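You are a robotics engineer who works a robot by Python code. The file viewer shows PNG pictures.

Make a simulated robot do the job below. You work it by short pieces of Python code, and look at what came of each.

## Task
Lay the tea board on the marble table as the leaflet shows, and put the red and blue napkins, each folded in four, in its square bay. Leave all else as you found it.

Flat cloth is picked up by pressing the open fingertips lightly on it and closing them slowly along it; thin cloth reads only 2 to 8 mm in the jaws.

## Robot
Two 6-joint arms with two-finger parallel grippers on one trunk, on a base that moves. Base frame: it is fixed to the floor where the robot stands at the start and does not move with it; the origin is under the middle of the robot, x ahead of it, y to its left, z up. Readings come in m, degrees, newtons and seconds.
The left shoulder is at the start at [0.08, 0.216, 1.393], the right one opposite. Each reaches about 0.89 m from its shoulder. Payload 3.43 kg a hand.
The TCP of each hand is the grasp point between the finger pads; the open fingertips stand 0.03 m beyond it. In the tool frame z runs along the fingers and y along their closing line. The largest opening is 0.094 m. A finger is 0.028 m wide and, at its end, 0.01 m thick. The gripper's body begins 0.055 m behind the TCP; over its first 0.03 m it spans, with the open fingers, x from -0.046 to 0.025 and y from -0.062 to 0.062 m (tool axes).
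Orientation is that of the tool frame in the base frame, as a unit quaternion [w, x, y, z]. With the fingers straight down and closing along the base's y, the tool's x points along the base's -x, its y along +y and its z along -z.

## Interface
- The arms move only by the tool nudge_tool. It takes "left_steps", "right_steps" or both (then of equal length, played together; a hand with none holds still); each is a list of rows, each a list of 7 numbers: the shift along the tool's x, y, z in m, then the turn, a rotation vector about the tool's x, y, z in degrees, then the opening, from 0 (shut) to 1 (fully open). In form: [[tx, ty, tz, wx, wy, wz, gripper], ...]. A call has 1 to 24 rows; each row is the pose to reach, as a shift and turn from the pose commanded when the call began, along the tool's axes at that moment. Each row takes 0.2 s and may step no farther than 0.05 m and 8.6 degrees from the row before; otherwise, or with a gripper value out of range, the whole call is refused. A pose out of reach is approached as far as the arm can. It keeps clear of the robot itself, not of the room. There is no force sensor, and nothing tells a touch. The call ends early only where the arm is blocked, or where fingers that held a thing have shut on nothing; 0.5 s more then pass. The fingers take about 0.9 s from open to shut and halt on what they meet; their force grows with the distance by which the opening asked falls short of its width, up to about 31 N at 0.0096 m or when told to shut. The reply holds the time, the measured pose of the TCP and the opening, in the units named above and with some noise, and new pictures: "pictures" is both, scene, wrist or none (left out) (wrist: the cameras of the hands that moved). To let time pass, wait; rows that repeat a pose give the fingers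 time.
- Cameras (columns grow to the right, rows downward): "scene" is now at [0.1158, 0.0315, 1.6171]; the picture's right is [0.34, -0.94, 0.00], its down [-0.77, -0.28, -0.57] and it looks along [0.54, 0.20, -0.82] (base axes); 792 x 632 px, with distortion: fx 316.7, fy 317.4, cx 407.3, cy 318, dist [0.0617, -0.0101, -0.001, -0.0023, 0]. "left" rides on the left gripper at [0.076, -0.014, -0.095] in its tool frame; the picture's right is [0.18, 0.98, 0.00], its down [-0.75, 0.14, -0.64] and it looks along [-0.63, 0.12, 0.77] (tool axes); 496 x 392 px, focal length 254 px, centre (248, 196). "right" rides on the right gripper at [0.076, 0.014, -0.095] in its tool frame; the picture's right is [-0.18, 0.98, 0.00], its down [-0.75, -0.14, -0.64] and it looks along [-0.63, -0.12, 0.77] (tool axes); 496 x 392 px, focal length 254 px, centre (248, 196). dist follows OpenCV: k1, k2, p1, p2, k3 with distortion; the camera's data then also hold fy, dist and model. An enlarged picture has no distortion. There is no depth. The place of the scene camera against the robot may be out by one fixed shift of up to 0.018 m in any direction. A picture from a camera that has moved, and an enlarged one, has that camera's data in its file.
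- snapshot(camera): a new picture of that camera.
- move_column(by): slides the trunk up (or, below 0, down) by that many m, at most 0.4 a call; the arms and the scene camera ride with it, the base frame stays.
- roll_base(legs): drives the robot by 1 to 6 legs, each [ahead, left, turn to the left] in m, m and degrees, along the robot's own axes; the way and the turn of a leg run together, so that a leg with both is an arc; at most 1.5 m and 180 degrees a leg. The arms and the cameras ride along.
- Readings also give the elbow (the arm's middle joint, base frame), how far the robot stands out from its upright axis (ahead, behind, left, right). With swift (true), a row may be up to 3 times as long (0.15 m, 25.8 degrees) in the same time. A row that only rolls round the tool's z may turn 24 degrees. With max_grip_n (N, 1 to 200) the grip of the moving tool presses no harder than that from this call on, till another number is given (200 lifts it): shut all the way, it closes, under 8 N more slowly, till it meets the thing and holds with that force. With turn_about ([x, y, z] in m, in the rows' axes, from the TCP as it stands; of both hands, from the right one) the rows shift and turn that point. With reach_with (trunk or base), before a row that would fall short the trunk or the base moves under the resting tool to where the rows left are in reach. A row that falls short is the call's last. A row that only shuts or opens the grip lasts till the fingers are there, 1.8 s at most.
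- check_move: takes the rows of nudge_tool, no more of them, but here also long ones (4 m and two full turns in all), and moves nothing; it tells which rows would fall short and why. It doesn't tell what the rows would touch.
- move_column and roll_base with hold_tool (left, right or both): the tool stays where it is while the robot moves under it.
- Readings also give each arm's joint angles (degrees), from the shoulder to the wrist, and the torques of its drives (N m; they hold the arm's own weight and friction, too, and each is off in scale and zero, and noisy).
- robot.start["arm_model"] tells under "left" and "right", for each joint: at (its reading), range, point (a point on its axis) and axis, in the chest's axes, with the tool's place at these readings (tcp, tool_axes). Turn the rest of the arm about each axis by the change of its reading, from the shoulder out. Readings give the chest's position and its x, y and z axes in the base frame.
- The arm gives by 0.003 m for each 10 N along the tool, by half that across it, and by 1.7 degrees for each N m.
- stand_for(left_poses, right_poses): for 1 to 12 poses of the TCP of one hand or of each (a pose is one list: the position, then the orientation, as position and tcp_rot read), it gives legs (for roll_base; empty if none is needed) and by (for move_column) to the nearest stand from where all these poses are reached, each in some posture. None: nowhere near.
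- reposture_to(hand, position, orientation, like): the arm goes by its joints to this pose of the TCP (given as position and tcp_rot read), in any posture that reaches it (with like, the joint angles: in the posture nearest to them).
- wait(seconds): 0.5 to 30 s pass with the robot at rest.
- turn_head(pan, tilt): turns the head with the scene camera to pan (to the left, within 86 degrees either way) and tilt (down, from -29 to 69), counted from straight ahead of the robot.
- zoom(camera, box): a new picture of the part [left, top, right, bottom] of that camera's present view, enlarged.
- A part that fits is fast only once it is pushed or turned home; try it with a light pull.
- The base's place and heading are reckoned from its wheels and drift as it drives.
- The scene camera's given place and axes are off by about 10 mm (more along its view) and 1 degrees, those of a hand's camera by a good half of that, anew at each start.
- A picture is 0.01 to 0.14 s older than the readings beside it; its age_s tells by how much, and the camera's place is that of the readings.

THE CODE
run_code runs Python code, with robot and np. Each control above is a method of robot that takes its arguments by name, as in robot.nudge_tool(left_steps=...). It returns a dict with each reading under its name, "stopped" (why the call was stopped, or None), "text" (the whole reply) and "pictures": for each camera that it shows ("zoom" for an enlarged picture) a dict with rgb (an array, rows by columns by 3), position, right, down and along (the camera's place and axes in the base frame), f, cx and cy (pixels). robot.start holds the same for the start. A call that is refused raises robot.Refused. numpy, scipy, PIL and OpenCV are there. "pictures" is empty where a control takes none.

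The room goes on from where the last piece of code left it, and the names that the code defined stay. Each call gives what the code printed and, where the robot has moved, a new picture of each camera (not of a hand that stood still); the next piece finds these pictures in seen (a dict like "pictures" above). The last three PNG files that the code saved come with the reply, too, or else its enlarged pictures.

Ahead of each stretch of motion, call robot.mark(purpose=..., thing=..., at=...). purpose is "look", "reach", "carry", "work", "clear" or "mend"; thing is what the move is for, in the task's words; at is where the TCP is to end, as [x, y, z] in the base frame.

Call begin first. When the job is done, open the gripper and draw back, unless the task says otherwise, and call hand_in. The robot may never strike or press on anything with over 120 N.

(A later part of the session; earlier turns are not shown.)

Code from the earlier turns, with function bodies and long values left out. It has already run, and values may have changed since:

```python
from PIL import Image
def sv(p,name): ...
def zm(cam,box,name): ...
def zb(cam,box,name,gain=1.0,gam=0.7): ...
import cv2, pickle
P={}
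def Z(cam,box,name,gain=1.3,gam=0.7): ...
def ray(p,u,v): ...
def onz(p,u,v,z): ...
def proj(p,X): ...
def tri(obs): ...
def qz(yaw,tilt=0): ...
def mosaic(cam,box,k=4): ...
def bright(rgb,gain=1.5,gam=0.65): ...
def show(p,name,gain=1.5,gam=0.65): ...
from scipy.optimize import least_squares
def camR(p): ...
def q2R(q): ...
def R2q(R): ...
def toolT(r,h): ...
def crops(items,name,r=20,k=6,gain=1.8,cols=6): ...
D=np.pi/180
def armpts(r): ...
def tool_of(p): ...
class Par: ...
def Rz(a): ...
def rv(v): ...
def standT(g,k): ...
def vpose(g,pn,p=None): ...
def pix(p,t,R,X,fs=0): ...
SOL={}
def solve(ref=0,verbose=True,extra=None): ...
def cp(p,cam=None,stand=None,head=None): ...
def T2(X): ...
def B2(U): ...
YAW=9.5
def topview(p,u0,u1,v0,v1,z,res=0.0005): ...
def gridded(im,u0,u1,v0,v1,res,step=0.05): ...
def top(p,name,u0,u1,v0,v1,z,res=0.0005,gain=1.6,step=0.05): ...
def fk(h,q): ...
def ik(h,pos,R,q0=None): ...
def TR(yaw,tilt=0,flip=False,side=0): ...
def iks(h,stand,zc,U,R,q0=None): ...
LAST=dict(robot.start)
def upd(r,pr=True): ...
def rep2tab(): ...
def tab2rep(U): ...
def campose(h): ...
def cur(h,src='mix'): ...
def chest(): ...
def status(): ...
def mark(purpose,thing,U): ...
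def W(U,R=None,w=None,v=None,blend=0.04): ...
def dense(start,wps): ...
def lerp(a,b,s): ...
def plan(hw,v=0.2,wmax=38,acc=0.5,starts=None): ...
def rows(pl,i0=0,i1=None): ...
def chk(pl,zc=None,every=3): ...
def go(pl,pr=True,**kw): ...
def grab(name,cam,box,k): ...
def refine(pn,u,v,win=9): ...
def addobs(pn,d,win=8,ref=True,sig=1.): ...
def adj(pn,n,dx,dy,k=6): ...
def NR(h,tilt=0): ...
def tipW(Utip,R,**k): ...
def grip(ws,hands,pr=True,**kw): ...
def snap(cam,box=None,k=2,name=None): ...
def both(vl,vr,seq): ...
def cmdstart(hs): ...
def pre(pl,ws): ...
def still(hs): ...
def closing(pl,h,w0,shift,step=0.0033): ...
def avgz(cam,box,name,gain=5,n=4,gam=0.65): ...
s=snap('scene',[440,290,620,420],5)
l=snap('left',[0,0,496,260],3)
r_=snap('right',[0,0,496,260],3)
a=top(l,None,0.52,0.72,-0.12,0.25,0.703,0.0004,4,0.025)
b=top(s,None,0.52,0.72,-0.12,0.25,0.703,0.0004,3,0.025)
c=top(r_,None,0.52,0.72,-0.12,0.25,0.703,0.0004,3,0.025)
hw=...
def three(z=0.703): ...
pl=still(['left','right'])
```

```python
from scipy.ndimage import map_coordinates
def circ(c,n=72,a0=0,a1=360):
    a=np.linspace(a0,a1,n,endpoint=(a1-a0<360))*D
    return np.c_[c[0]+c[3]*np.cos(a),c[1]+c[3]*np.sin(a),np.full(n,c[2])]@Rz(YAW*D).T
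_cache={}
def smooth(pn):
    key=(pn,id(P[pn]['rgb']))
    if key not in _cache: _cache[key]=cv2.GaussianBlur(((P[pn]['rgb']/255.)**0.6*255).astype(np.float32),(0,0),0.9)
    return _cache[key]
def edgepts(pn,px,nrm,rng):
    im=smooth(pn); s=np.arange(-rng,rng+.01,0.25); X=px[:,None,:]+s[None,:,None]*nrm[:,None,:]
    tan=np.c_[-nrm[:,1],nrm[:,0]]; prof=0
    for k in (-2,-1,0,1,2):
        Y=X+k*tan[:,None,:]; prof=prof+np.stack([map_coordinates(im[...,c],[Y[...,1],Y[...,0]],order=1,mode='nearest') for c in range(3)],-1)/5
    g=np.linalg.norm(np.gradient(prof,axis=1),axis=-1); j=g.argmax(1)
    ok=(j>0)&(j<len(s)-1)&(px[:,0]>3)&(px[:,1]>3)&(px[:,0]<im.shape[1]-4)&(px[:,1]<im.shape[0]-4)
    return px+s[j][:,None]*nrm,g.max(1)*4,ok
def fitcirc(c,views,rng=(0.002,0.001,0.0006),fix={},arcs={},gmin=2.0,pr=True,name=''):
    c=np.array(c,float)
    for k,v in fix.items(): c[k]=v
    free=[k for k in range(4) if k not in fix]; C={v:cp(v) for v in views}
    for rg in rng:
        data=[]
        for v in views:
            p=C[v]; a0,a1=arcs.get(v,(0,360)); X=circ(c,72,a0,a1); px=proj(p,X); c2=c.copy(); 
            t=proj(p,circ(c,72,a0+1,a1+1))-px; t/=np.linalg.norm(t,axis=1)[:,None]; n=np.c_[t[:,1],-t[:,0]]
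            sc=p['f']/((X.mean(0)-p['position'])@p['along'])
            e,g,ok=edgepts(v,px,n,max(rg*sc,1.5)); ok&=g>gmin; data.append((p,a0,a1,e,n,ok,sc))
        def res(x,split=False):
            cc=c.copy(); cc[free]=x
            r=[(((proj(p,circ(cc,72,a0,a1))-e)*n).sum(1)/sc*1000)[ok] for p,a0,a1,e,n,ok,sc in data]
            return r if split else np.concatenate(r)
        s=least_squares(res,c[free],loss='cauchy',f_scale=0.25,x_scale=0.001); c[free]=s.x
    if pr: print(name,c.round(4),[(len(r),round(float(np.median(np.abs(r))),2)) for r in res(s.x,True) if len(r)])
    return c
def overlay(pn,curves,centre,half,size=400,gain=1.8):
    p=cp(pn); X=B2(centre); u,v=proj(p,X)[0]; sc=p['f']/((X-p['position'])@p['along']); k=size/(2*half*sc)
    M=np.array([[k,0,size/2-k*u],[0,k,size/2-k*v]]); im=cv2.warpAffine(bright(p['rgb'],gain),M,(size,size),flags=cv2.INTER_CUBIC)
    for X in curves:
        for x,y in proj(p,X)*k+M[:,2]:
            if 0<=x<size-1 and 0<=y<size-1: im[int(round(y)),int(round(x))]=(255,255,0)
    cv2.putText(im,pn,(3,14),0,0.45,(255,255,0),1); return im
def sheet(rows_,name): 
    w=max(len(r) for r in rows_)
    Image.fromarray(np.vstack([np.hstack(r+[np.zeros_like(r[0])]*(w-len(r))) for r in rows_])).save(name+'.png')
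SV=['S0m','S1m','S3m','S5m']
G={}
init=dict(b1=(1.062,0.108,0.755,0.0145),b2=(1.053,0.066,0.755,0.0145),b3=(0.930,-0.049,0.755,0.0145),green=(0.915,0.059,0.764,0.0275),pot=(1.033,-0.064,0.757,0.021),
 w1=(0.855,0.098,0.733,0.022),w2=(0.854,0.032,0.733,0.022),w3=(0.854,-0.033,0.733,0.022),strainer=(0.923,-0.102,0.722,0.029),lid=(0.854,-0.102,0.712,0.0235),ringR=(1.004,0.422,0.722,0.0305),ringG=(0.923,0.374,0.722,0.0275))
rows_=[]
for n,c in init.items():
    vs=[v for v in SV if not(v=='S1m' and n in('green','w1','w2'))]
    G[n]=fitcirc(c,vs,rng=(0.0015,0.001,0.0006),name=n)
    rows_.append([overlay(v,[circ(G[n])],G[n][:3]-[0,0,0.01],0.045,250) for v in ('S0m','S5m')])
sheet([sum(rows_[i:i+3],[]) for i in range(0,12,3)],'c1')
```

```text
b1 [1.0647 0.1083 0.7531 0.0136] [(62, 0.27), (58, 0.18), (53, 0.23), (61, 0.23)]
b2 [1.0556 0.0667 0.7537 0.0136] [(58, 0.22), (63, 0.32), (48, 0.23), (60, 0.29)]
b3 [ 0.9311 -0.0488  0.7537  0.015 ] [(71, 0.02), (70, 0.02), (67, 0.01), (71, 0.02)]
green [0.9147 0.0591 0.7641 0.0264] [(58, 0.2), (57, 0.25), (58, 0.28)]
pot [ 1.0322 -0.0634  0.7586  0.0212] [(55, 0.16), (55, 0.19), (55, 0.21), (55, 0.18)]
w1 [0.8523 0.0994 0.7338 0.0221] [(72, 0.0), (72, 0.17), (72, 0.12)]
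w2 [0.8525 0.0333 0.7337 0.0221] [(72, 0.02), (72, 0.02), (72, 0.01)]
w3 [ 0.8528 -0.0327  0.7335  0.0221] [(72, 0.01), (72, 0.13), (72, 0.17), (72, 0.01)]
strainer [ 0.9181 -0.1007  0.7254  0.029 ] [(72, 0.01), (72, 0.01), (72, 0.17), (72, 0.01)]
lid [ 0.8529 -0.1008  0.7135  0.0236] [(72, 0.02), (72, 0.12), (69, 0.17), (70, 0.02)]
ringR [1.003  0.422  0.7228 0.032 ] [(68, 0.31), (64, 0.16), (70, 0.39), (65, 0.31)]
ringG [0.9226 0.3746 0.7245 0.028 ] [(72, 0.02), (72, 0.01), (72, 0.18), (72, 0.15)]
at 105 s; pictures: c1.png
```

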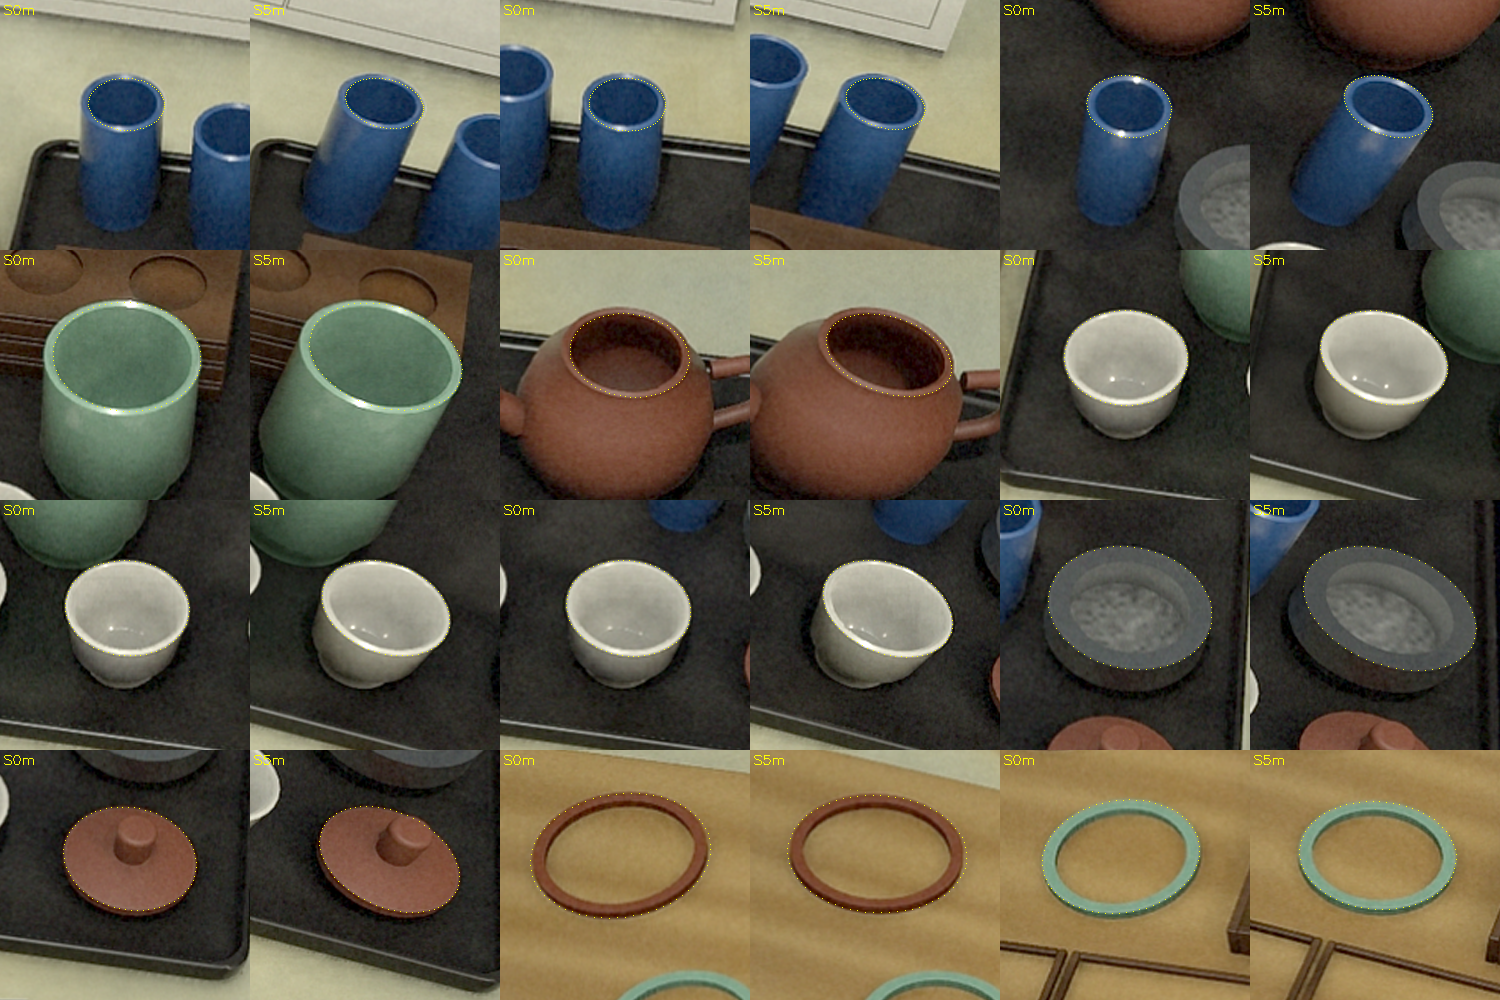

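```python
G['b1']=fitcirc((1.064,0.1092,0.7537,0.015),SV,rng=(0.0008,0.0005,0.0005),fix={2:0.7537,3:0.015},name='b1')
G['b2']=fitcirc((1.0555,0.0675,0.7537,0.015),SV,rng=(0.0008,0.0005,0.0005),fix={2:0.7537,3:0.015},name='b2')
G['green']=fitcirc((0.915,0.0603,0.7641,0.028),['S0m','S3m','S5m'],rng=(0.0008,0.0005,0.0005),name='green')
G['pot']=fitcirc((1.033,-0.0622,0.7586,0.0228),SV,rng=(0.0008,0.0005,0.0005),name='pot')
G['potin']=fitcirc((1.033,-0.0622,0.7586,0.0195),SV,rng=(0.0008,0.0005,0.0005),name='potin')
G['greenin']=fitcirc((0.915,0.0603,0.7641,0.025),['S0m','S3m','S5m'],rng=(0.0008,0.0005,0.0005),name='greenin')
G['ringR']=fitcirc((1.002,0.4218,0.7245,0.031),SV+['R2m'],rng=(0.0008,0.0005,0.0005),name='ringR')
G['ringRin']=fitcirc((1.002,0.4218,0.7245,0.027),SV+['R2m'],rng=(0.0008,0.0005,0.0005),name='ringRin')
G['ringGin']=fitcirc((0.9226,0.3746,0.7245,0.024),SV+['R2m','L2m'],rng=(0.0008,0.0005,0.0005),name='ringGin')
G['ringG']=fitcirc(G['ringG'],SV+['R2m','L2m'],rng=(0.0008,0.0005,0.0005),name='ringG')
G['recL']=fitcirc((0.981,0.098,0.735,0.0145),['S0m','S3m','S5m'],rng=(0.002,0.001,0.0005),name='recL',gmin=1)
G['recR']=fitcirc((0.981,0.050,0.735,0.0145),['S0m','S3m','S5m'],rng=(0.002,0.001,0.0005),name='recR',gmin=1)
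for n in ('sFR','bayFL','bayFR','slot1NL','slot1FL','slot3NR','slot3FR','knob','spout'): print(n,T2(SOL['p_'+n]))
def at(n,z,r): return circ((G[n][0],G[n][1],z,r))
sheet([[overlay(v,[circ(G['pot']),circ(G['potin']),at('pot',0.732,0.036),at('pot',0.704,0.025)],G['pot'][:3]-[0,0,0.025],0.07,500) for v in ('S0m','S1m','S5m')],
       [overlay('S5m',[circ(G['green']),circ(G['greenin']),at('green',0.712,0.028),at('green',0.704,0.022)],G['green'][:3]-[0,0,0.03],0.055,500),overlay('S5m',[circ(G['recL']),circ(G['recR'])],[0.98,0.074,0.725],0.07,500),overlay('S0m',[circ(G['recL']),circ(G['recR'])],[0.98,0.074,0.725],0.07,500)],
       [overlay('S5m',[circ(G['b3']),at('b3',0.712,0.015),at('b3',0.704,0.012)],G['b3'][:3]-[0,0,0.025],0.04,500),overlay('S5m',[circ(G['strainer']),at('strainer',0.712,0.029),at('strainer',0.704,0.023)],G['strainer'][:3]-[0,0,0.01],0.04,500),overlay('R1m',[circ(G['w1']),at('w1',0.704,0.012)],G['w1'][:3]-[0,0,0.015],0.04,500)]],'c1')
```

```text
b1 [1.0642 0.1097 0.7537 0.015 ] [(61, 0.16), (66, 0.15), (50, 0.38), (64, 0.16)]
b2 [1.0563 0.068  0.7537 0.015 ] [(64, 0.14), (65, 0.15), (60, 0.22), (65, 0.14)]
green [0.9142 0.0607 0.7638 0.028 ] [(72, 0.07), (72, 0.17), (72, 0.07)]
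pot [ 1.0331 -0.0621  0.7591  0.0229] [(68, 0.01), (70, 0.01), (66, 0.18), (71, 0.01)]
potin [ 1.0324 -0.0619  0.7595  0.0198] [(72, 0.15), (72, 0.14), (72, 0.18), (72, 0.14)]
greenin [0.9141 0.0607 0.7638 0.0248] [(72, 0.13), (72, 0.02), (72, 0.02)]
ringR [1.0032 0.4222 0.724  0.0309] [(63, 0.16), (62, 0.03), (62, 0.2), (65, 0.02), (66, 0.01)]
ringRin [1.0032 0.4221 0.724  0.0264] [(64, 0.16), (63, 0.02), (62, 0.2), (64, 0.02), (66, 0.04)]
ringGin [0.9232 0.3748 0.7238 0.0233] [(72, 0.15), (72, 0.0), (72, 0.2), (72, 0.0), (72, 0.13), (72, 0.01)]
ringG [0.9232 0.3748 0.7239 0.028 ] [(72, 0.16), (72, 0.0), (72, 0.2), (72, 0.15), (72, 0.0), (72, 0.12)]
recL [0.9806 0.0981 0.7361 0.0144] [(72, 0.15), (72, 0.16), (72, 0.12)]
recR [0.9809 0.0511 0.7357 0.0147] [(62, 0.14), (60, 0.2), (60, 0.15)]
sFR [1.0086 0.0256 0.7358]
bayFL [1.0512 0.3236 0.7318]
bayFR [1.0481 0.16   0.7331]
slot1NL [0.8139 0.4873 0.7231]
slot1FL [0.8764 0.4871 0.7238]
slot3NR [0.8124 0.1633 0.7218]
slot3FR [0.8751 0.1633 0.7227]
knob [ 0.8525 -0.1006  0.7299]
spout [ 1.0183 -0.01    0.7572]
at 105 s; pictures: c1.png
```

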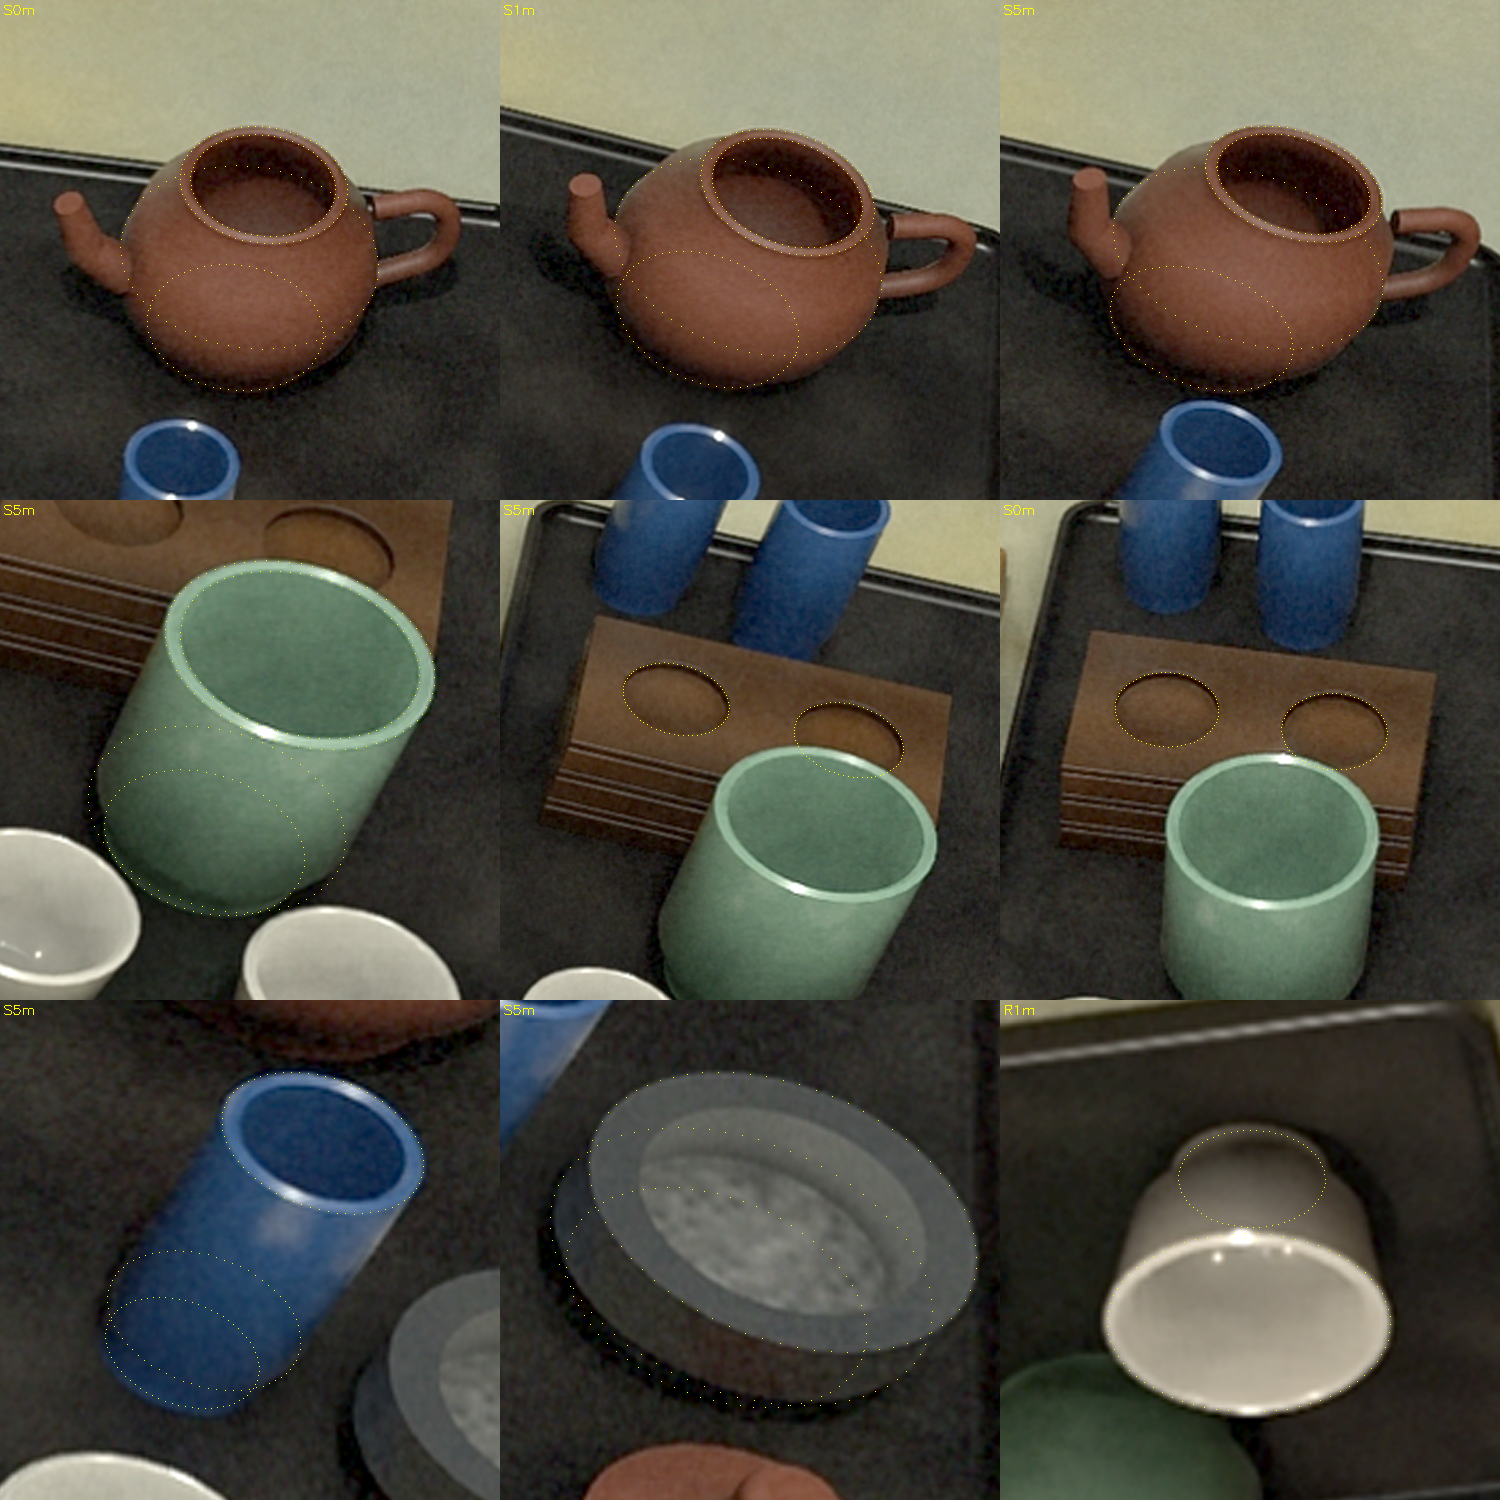

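```python
P['sbin'].update(cam='scene',stand=0,head=0.)
print('lidarL',T2(tri([(cp('R2m'),1192,210),(cp('S1f'),646,645)])[0])-[0.033,0.199,0],'lidarR',T2(tri([(cp('L2m'),325,437),(cp('S1f'),1238,895)])[0])-[0.033,0.199,0])
grab('S6f','scene',[280,400,580,610],4); show(P['S6f'],'S6f',4,0.5)
c=fitcirc((0.465,0.15,0.19,0.108),['sbin','S1f','L0m','L1f','S6f'],rng=(0.012,0.006,0.003),arcs={k:(-80,80) for k in ['sbin','S1f','L0m','L1f','S6f']},gmin=0.5,name='bin')
sheet([[overlay(v,[circ(c,200)],c[:3],0.17,450,4) for v in ('sbin','S1f','S6f')],[overlay(v,[circ(c,200)],c[:3],0.17,450,4) for v in ('L0m','L1f')]],'c1')
```

```text
lidarL [0.1654 0.2903 0.1608] lidarR [ 0.1682 -0.2887  0.1644]
bin [0.4616 0.1511 0.2311 0.1086] [(72, 1.61), (72, 0.28), (72, 0.33), (57, 0.53), (72, 0.18)]
at 105 s; pictures: S6f.png, c1.png
```

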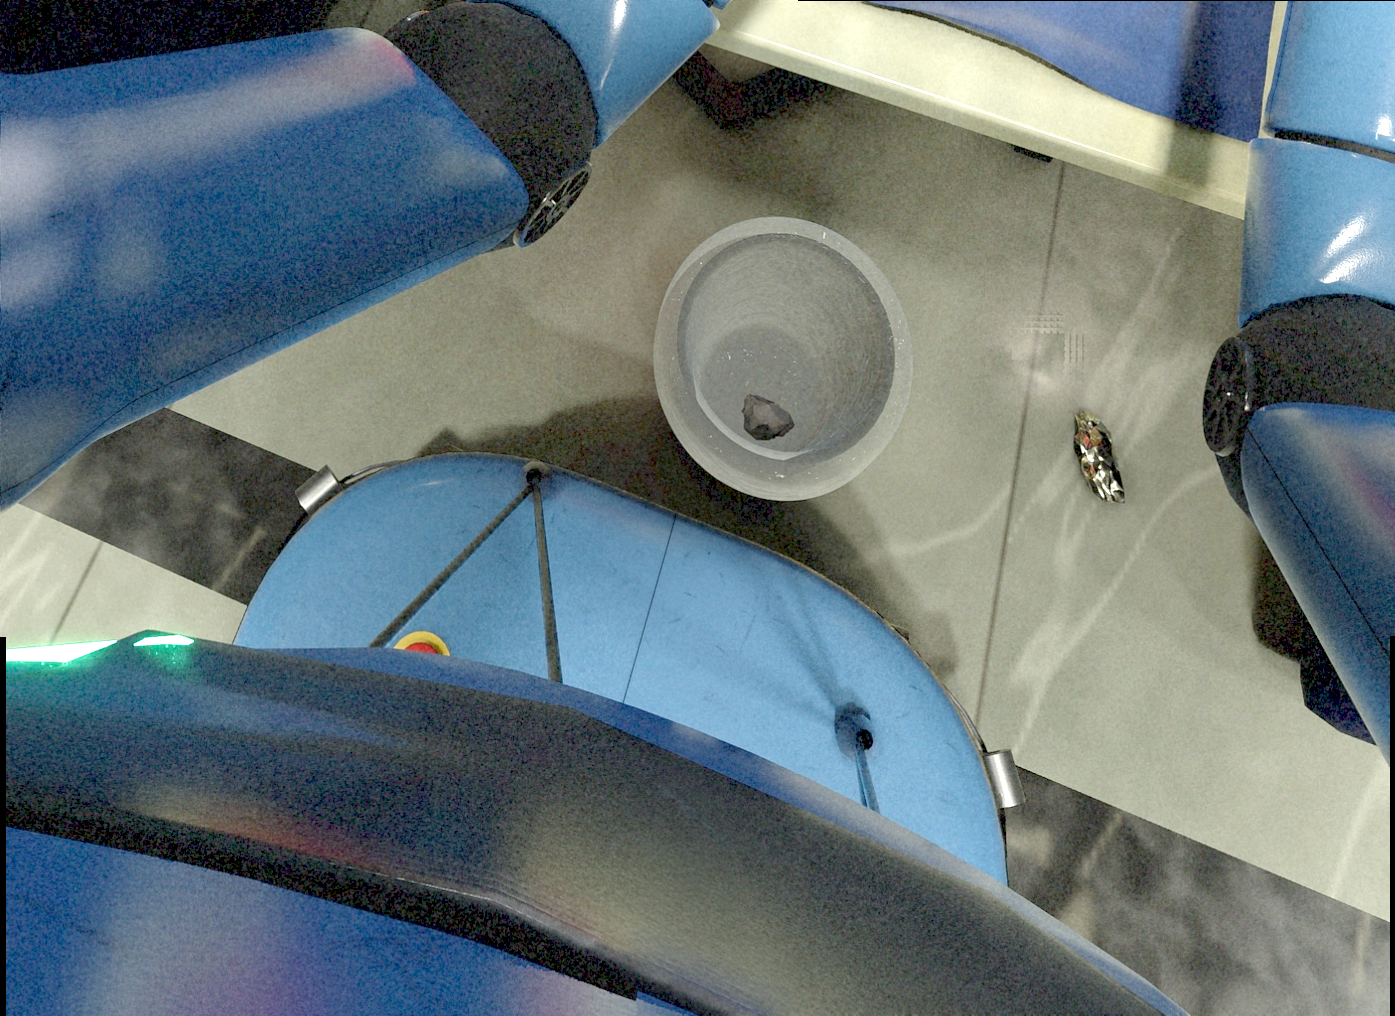

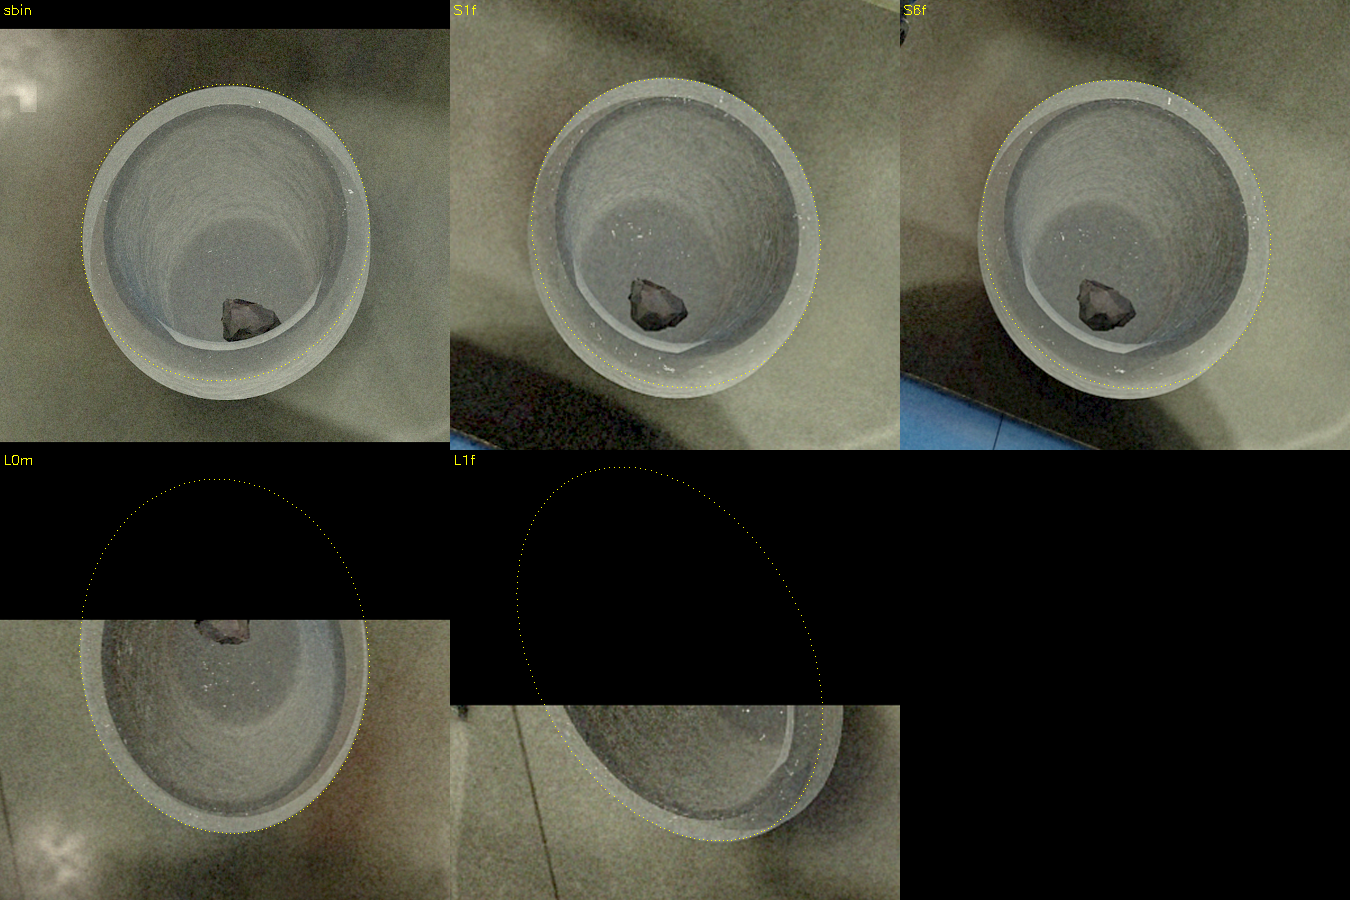

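```python
for pn,pts in (('R2m',[(1130,100),(1150,175),(1185,60),(1200,130),(1240,195),(1290,213),(1380,197),(1483,150)]),('L2m',[(378,380),(340,370),(310,440),(230,459),(120,440),(0,375)])):
    for z in (0.1,0.22): print(pn,z,[(T2(onz(cp(pn),u,v,z))-[0.033,0.199,0])[:2].round(3).tolist() for u,v in pts])
half=[(0.25,0),(0.252,0.10),(0.238,0.17),(0.228,0.21),(0.19,0.27),(0.183,0.30),(0.155,0.31),(0.10,0.302),(0.04,0.297),(-0.05,0.275),(-0.2,0.2),(-0.33,0.1)]
poly=np.array(half+[(x,-y) for x,y in half[::-1]]+[half[0]])
polyd=np.vstack([np.linspace(poly[i],poly[i+1],12) for i in range(len(poly)-1)])
def clear(u,v,hd):
    X=polyd@Rz(hd*D)[:2,:2].T+[u,v]
    db=np.linalg.norm(X-[0.4616,0.151],axis=1).min()-0.112
    d=np.array([0.352,0.708])-X; ds=np.where((d>0).any(1),np.linalg.norm(np.maximum(d,0),axis=1),d.max(1)).min()
    return db,ds
T_=dict(sau=(0.981,0.075),b1=(1.064,0.11),b2=(1.056,0.068),pot=(1.033,-0.062),strn=(0.918,-0.10),b3=(0.931,-0.049),lid=(0.853,-0.10),ringR=(1.003,0.422),s1=(0.845,0.435),s3=(0.845,0.215),bay=(0.968,0.242))
for hd in range(20,91,10):
    best=None
    for v in np.arange(0.38,0.56,0.005):
        for u in np.arange(0.28,0.05,-0.0025):
            if min(clear(u,v,hd))>0.02 and min(clear(u-0.03,v,hd))>0.02:
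                sh=np.array([u,v])+Rz(hd*D)[:2,:2]@[0.0797,-0.2157]; d=np.linalg.norm(sh-T_['sau'])
                if best is None or d<best[0]: best=(d,u,v,sh)
                break
    print(hd,np.round(best[1:3],3),best[3].round(3),{k:round(float(np.linalg.norm(best[3]-t)),3) for k,t in T_.items()})
```

```text
R2m 0.1 [[0.222, 0.182], [0.189, 0.262], [0.17, 0.155], [0.142, 0.225], [0.083, 0.303], [0.021, 0.335], [-0.077, 0.336], [-0.173, 0.305]]
R2m 0.22 [[0.27, 0.155], [0.242, 0.226], [0.225, 0.132], [0.2, 0.194], [0.149, 0.262], [0.095, 0.289], [0.009, 0.29], [-0.075, 0.263]]
L2m 0.1 [[0.22, -0.228], [0.172, -0.222], [0.114, -0.339], [-0.005, -0.392], [-0.151, -0.386], [-0.275, -0.309]]
L2m 0.22 [[0.27, -0.162], [0.228, -0.157], [0.177, -0.26], [0.072, -0.306], [-0.055, -0.301], [-0.163, -0.233]]
20 [0.137 0.5  ] [0.286 0.325] {'sau': 0.738, 'b1': 0.807, 'b2': 0.811, 'pot': 0.841, 'strn': 0.761, 'b3': 0.745, 'lid': 0.708, 'ringR': 0.723, 's1': 0.57, 's3': 0.569, 'bay': 0.687}
30 [0.165 0.485] [0.342 0.338] {'sau': 0.691, 'b1': 0.757, 'b2': 0.763, 'pot': 0.799, 'strn': 0.724, 'b3': 0.705, 'lid': 0.673, 'ringR': 0.666, 's1': 0.512, 's3': 0.518, 'bay': 0.633}
40 [0.187 0.475] [0.387 0.361] {'sau': 0.659, 'b1': 0.722, 'b2': 0.73, 'pot': 0.772, 'strn': 0.703, 'b3': 0.681, 'lid': 0.655, 'ringR': 0.619, 's1': 0.464, 's3': 0.481, 'bay': 0.593}
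50 [0.207 0.475] [0.424 0.397] {'sau': 0.644, 'b1': 0.702, 'b2': 0.713, 'pot': 0.763, 'strn': 0.701, 'b3': 0.676, 'lid': 0.657, 'ringR': 0.58, 's1': 0.423, 's3': 0.459, 'bay': 0.566}
60 [0.217 0.47 ] [0.444 0.431] {'sau': 0.644, 'b1': 0.698, 'b2': 0.712, 'pot': 0.768, 'strn': 0.712, 'b3': 0.684, 'lid': 0.67, 'ringR': 0.559, 's1': 0.401, 's3': 0.455, 'bay': 0.557}
70 [0.21  0.465] [0.44  0.466] {'sau': 0.668, 'b1': 0.719, 'b2': 0.733, 'pot': 0.794, 'strn': 0.741, 'b3': 0.712, 'lid': 0.701, 'ringR': 0.565, 's1': 0.406, 's3': 0.477, 'bay': 0.574}
80 [0.177 0.44 ] [0.404 0.481] {'sau': 0.706, 'b1': 0.757, 'b2': 0.772, 'pot': 0.831, 'strn': 0.776, 'b3': 0.748, 'lid': 0.734, 'ringR': 0.602, 's1': 0.444, 's3': 0.515, 'bay': 0.613}
90 [0.127 0.38 ] [0.343 0.46 ] {'sau': 0.745, 'b1': 0.801, 'b2': 0.813, 'pot': 0.865, 'strn': 0.802, 'b3': 0.777, 'lid': 0.757, 'ringR': 0.661, 's1': 0.502, 's3': 0.558, 'bay': 0.662}
at 105 s; pictures: none, as the robot has not moved
```

```python
half=[(0.26,0),(0.26,0.11),(0.245,0.17),(0.232,0.21),(0.19,0.27),(0.183,0.30),(0.155,0.31),(0.10,0.30),(0.02,0.298),(-0.065,0.285),(-0.165,0.24),(-0.33,0.1)]
poly=np.array(half+[(x,-y) for x,y in half[::-1]]+[half[0]])
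polyd=np.vstack([np.linspace(poly[i],poly[i+1],12) for i in range(len(poly)-1)])
def leg(a,b):
    th=(b[2]-a[2])*D; d=Rz(-a[2]*D)[:2,:2]@(np.array(b[:2])-a[:2])
    if abs(th)>1e-6: d=np.linalg.solve(np.array([[np.sin(th),np.cos(th)-1],[1-np.cos(th),np.sin(th)]])/th,d)
    return [float(d[0]),float(d[1]),float(b[2]-a[2])]
def along(a,l,n=20):
    out=[]
    for s in np.linspace(0,1,n+1)[1:]:
        th=l[2]*D*s; V=np.array([[np.sin(th),np.cos(th)-1],[1-np.cos(th),np.sin(th)]])/th if abs(th)>1e-6 else np.eye(2)
        out.append(np.r_[np.array(a[:2])+Rz(a[2]*D)[:2,:2]@V@(np.array(l[:2])*s),a[2]+l[2]*s])
    return out
c,hd=chest(); A0=np.array([c[0],c[1],hd])
for F in ([0.20,0.475,50],[0.197,0.478,50],[0.20,0.48,52],[0.205,0.48,55]): print(F,np.round(clear(*F),3))
F=np.array([0.20,0.478,51])
res_=[]
for u1 in (0.04,0.06,0.08):
  for v1 in (0.34,0.38,0.42,0.45):
    for h1 in (0,15,30,45):
        M=np.array([u1,v1,h1]); ps=along(A0,leg(A0,M),12)+along(M,leg(M,F),12)
        cl=np.array([clear(*p) for p in ps]); res_.append((round(cl[:-2].min(),3),u1,v1,h1))
print(sorted(res_)[::-1][:10])
Q0=[80,40,0,60,0,-90,0]
def test(n,tip,yaw,tilt,zc):
    R=TR(yaw,tilt); print(n,zc,iks('right',F,zc,np.array(tip)-0.03*R[:,2],R,[80,40,0,60,0,-90,-(yaw+25)*-1]))
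test('green',(0.914,0.061,0.73),-20,0,1.193);test('green up',(0.914,0.061,0.785),-20,0,1.193);test('ringG up',(0.923,0.375,0.775),-20,0,1.193)
test('pot',(1.041,-0.070,0.712),-45,33,1.08);test('pot up',(1.041,-0.070,0.78),-45,33,1.08);test('ringR',(1.009,0.412,0.73),-61,33,1.08)
test('lid',(0.853,-0.101,0.7175),-49,12,1.08);test('lid up',(0.90,0.1,0.80),-30,12,1.08);test('lid on',(1.003,0.422,0.82),-10,12,1.08)
test('strn',(0.918,-0.101,0.7135),-77,18,1.08);test('strn mid',(0.92,0.15,0.81),-40,18,1.08);test('strn up',(0.923,0.375,0.81),-10,18,1.13)
test('sau',(0.981,0.075,0.728),-90,0,1.13);test('sau3',(0.981,0.075,0.706),-90,0,1.12);test('s1 up',(0.845,0.435,0.745),-90,0,1.2)
test('b1',(1.064,0.11,0.736),-62,21,1.16);test('b2',(1.056,0.068,0.736),-27,21,1.16);test('b1 on',(0.844,0.459,0.762),-5,21,1.16);test('b1 up',(0.844,0.459,0.785),-5,21,1.16)
test('w3',(0.853,-0.033,0.72),-90,0,1.235);test('w up',(0.844,0.412,0.79),-90,0,1.235)
```

```text
[0.2, 0.475, 50] [0.013 0.017]
[0.197, 0.478, 50] [0.017 0.016]
[0.2, 0.48, 52] [0.016 0.013]
[0.205, 0.48, 55] [0.015 0.011]
[(np.float64(0.013), 0.04, 0.45, 15), (np.float64(0.007), 0.06, 0.45, 15), (np.float64(0.004), 0.04, 0.45, 30), (np.float64(0.004), 0.04, 0.42, 30), (np.float64(0.0), 0.08, 0.45, 15), (np.float64(-0.001), 0.04, 0.38, 30), (np.float64(-0.003), 0.04, 0.42, 15), (np.float64(-0.005), 0.06, 0.45, 30), (np.float64(-0.007), 0.06, 0.42, 30), (np.float64(-0.007), 0.04, 0.45, 0)]
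green 1.193 (array([ 86.,  45.,   0.,  51.,  -0., -97., -15.]), np.float64(0.0), array([0.651, 0.243, 0.964]))
green up 1.193 (array([  86.,   46.,    0.,   59.,   -0., -106.,  -15.]), np.float64(0.0), array([0.654, 0.241, 0.97 ]))
ringG up 1.193 (array([  54.,   28.,    0.,   89.,   -0., -115.,   17.]), np.float64(0.0112), array([0.621, 0.393, 0.891]))
pot 1.08 (array([ 87.,  63.,   0.,  27.,  -6., -57.,  11.]), np.float64(0.0), array([0.693, 0.206, 0.947]))
pot up 1.08 (array([ 87.,  62.,   0.,  40.,  -5., -70.,  10.]), np.float64(0.0), array([0.692, 0.206, 0.945]))
ringR 1.08 (array([  38.,   36.,    0.,   82.,  -33., -105.,   61.]), np.float64(0.0), array([0.657, 0.458, 0.81 ]))
lid 1.08 (array([100.,  51.,   0.,  58.,   0., -97.,  -0.]), np.float64(0.0), array([0.617, 0.173, 0.881]))
lid up 1.08 (array([  83.,   39.,    0.,   94.,    1., -115.,   -2.]), np.float64(0.0283), array([0.634, 0.267, 0.821]))
lid on 1.08 (array([  48.,   43.,    0.,   90.,   -3., -115.,   11.]), np.float64(0.0304), array([0.692, 0.418, 0.841]))
strn 1.08 (array([ 93.,  59.,   0.,  39., -10., -84.,  35.]), np.float64(0.0), array([0.664, 0.183, 0.927]))
strn mid 1.08 (array([  76.,   36.,    0.,  101.,   -6., -115.,   12.]), np.float64(0.0218), array([0.638, 0.302, 0.809]))
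strn up 1.13 (array([  53.,   24.,    0.,  113.,   -3., -115.,    6.]), np.float64(0.0168), array([0.599, 0.397, 0.814]))
sau 1.13 (array([ 81.,  60.,   0.,  33.,  -0., -93.,  60.]), np.float64(0.0), array([0.706, 0.236, 0.983]))
sau3 1.12 (array([ 81.,  61.,   0.,  30.,  -0., -90.,  60.]), np.float64(0.0), array([0.707, 0.235, 0.976]))
s1 up 1.2 (array([  47.,   14.,    0.,  104.,   -0., -115.,   94.]), np.float64(0.0124), array([0.54 , 0.413, 0.857]))
b1 1.16 (array([ 71.,  59.,   0.,  29., -15., -72.,  45.]), np.float64(0.0), array([0.727, 0.292, 1.004]))
b2 1.16 (array([ 79.,  55.,   0.,  36.,   0., -71.,  -1.]), np.float64(0.0), array([0.699, 0.255, 0.984]))
b1 on 1.16 (array([  41.,    7.,    0.,  123.,   -6., -110.,   12.]), np.float64(0.0), array([0.498, 0.419, 0.805]))
b1 up 1.16 (array([  41.,    9.,    0.,  125.,   -6., -114.,   12.]), np.float64(0.0), array([0.511, 0.421, 0.808]))
w3 1.235 (array([ 96.,  52.,   0.,  28.,  -0., -81.,  45.]), np.float64(0.0), array([0.636, 0.185, 1.043]))
w up 1.235 (array([  50.,   13.,    0.,  106.,   -0., -115.,   91.]), np.float64(0.0185), array([0.537, 0.406, 0.891]))
at 105 s; pictures: none, as the robot has not moved
```

```python
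F=np.array([0.195,0.477,50]); print(clear(*F))
res_=[]
for u1 in (0.0,0.02,0.04,0.06):
  for v1 in (0.40,0.42,0.44,0.46,0.48):
    for h1 in (5,15,25,35):
        M=np.array([u1,v1,h1]); ps=along(A0,leg(A0,M),12)+along(M,leg(M,F),12)
        cl=np.array([clear(*p) for p in ps]); res_.append((round(float(cl[:-3].min()),3),u1,v1,h1))
print(sorted(res_)[::-1][:10])
hw={'left':[tipW([0.628,0.205,0.76],NR('left',6),blend=0.03),tipW([0.53,0.43,0.86],NR('left',42))],
    'right':[tipW([0.665,-0.01,0.765],TR(0,4),blend=0.03),tipW([0.79,0.10,0.80],TR(-20,20),w=0.08)]}
pl=plan(hw,v=0.2); chk(pl)
```

```text
(np.float64(0.01732571822807423), np.float64(0.01796283445519176))
[(0.022, 0.0, 0.48, 15), (0.022, 0.0, 0.48, 5), (0.022, 0.0, 0.46, 15), (0.02, 0.02, 0.46, 15), (0.019, 0.02, 0.48, 15), (0.019, 0.0, 0.44, 15), (0.018, 0.02, 0.48, 5), (0.018, 0.0, 0.44, 25), (0.018, 0.0, 0.42, 25), (0.017, 0.04, 0.46, 15)]
left 11 rows
   2 [0.613 0.229 0.8  ] [-23, 23, 0, 97, -4, -111, -68] 0.0 elbow [0.309 0.345 0.874]
   5 [0.565 0.322 0.838] [-16, 7, 0, 125, -7, -108, -78] 0.0 elbow [0.228 0.392 0.838]
   8 [0.52  0.41  0.874] [-1, -6, 0, 143, -1, -98, -89] 0.0 elbow [0.147 0.414 0.829]
   10 [0.51  0.43  0.882] [4, -9, 0, 145, 3, -95, -93] 0.0 elbow [0.128 0.413 0.829]
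right 11 rows
   2 [0.675 0.002 0.798] [-2, 29, 0, 88, -1, -111, 4] 0.0 elbow [ 0.355 -0.009  0.893]
   5 [0.724 0.049 0.812] [-8, 34, 0, 81, -5, -103, 17] 0.0 elbow [0.381 0.016 0.914]
   8 [0.77  0.093 0.825] [-13, 41, 0, 70, -10, -95, 29] 0.0 elbow [0.406 0.043 0.942]
   10 [0.78  0.104 0.828] [-14, 42, 0, 67, -11, -93, 32] 0.0 elbow [0.412 0.05  0.95 ]
every row is in reach
at 105 s; pictures: scene
```

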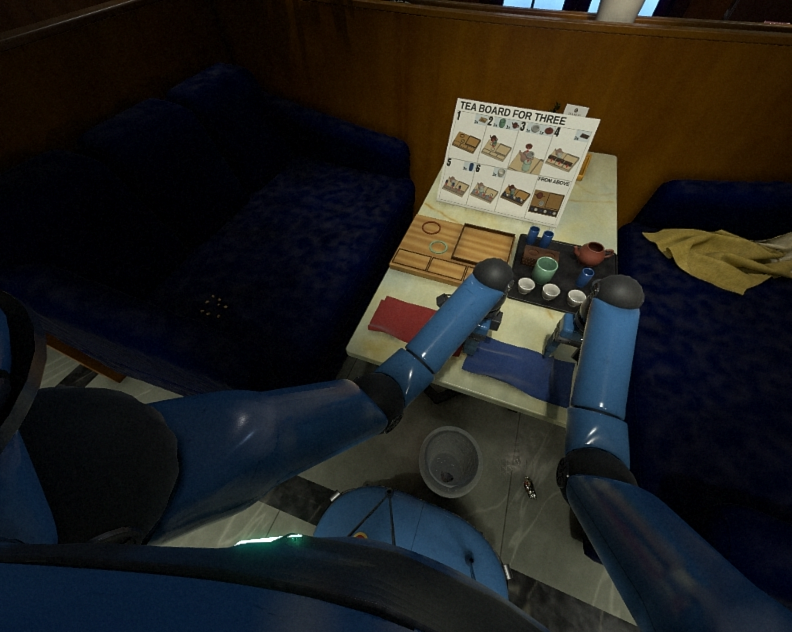

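```python
hw={'left':[tipW([0.630,0.205,0.76],NR('left',6),blend=0.03),tipW([0.56,0.43,0.855],NR('left',37))],
    'right':[tipW([0.665,-0.01,0.765],TR(0,4),blend=0.03),tipW([0.79,0.10,0.80],TR(-20,20),w=0.08)]}
pl=plan(hw,v=0.2); print(robot.check_move(**rows(pl))['text'])
mark('clear','blue napkin',pl['path']['right'][-1][0])
go(pl)
grab('S7m','scene',[330,190,640,410],4); grab('R7m','right',[0,0,496,280],3)
c,hd=chest(); A0=np.array([c[0],c[1],hd]); M=np.array([0.02,0.46,15]); legs=[leg(A0,M),leg(M,F)]; print(legs)
t,R=cur('right'); q=LAST['right_joint angles']
for p_ in along(A0,legs[0],4)+along(M,legs[1],4):
    q,e,el=iks('right',p_,c[2],t,R,q); print(p_.round(3),np.round(clear(*p_),3),q,e,el)
show(P['R7m'],'a',2.5); top(cp('S7m'),'t1',0.52,0.75,-0.14,0.5,0.702,0.0004,2.2)
```

```text
every row is in reach
t 107.5 chest [0.0683 0.1987 1.1927] 0.17
  left [0.5427 0.4307 0.8792] read-cam [ 0.8 -0.8 -0.8] z [ 0.601 -0.007 -0.799] y [ 0.799 -0.002  0.601] w 0.0605 q [3.4, -0.4, 0.0, 138.7, 2.6, -101.4, -92.6] tq [0.29, 7.76, 0.87, 7.43, -0.05, 0.83, 0.09]
  right [0.7802 0.1041 0.8278] read-cam [0.1 0.  1.2] z [ 0.323 -0.118 -0.939] y [ 0.341  0.94  -0.001] w 0.0796 q [-14.2, 42.5, 0.0, 67.1, -11.3, -92.7, 32.1] tq [-0.15, 23.26, -0.21, 6.77, -0.12, 0.23, 0.03]
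  err left [0.8 0.7 0.2] [-0.24  0.08 -0.3 ]
  err right [-0.1  0.6 -0.4] [-0.09 -0.11  0.05]
[[-0.013406463678788129, 0.26616136544292174, 14.825536080144607], [0.15919121054526703, -0.08094242714497697, 35.0]]
[0.063 0.265 3.881] [0.022 0.183] [ -4.  38.   0.  74.  -9. -95.  25.] 0.0 [0.409 0.088 0.932]
[0.053 0.331 7.587] [0.037 0.165] [  8.  37.   0.  77.  -7. -95.  18.] 0.0 [0.408 0.128 0.926]
[ 0.038  0.396 11.294] [0.064 0.141] [ 19.  38.   0.  75.  -4. -93.  12.] 0.0 [0.41  0.168 0.931]
[ 0.02  0.46 15.  ] [0.087 0.132] [ 29.  42.   0.  68.  -2. -90.   5.] 0.0 [0.413 0.206 0.946]
[ 0.064  0.454 23.75 ] [0.037 0.106] [ 42.  31.   0.  87.  -1. -98.   2.] 0.0 [0.432 0.221 0.901]
[ 0.109  0.455 32.5  ] [0.026 0.081] [  56.   23.    0.  100.    1. -104.   -3.] 0.0 [0.454 0.244 0.875]
[ 0.153  0.463 41.25 ] [0.028 0.052] [  73.   18.    0.  109.    4. -107.  -10.] 0.0 [0.48  0.275 0.86 ]
[ 0.195  0.477 50.   ] [0.017 0.018] [  92.   16.    0.  112.    8. -109.  -18.] 0.0 [0.511 0.311 0.854]
at 107 s; pictures: scene, right, left, a.png, t1.png
```

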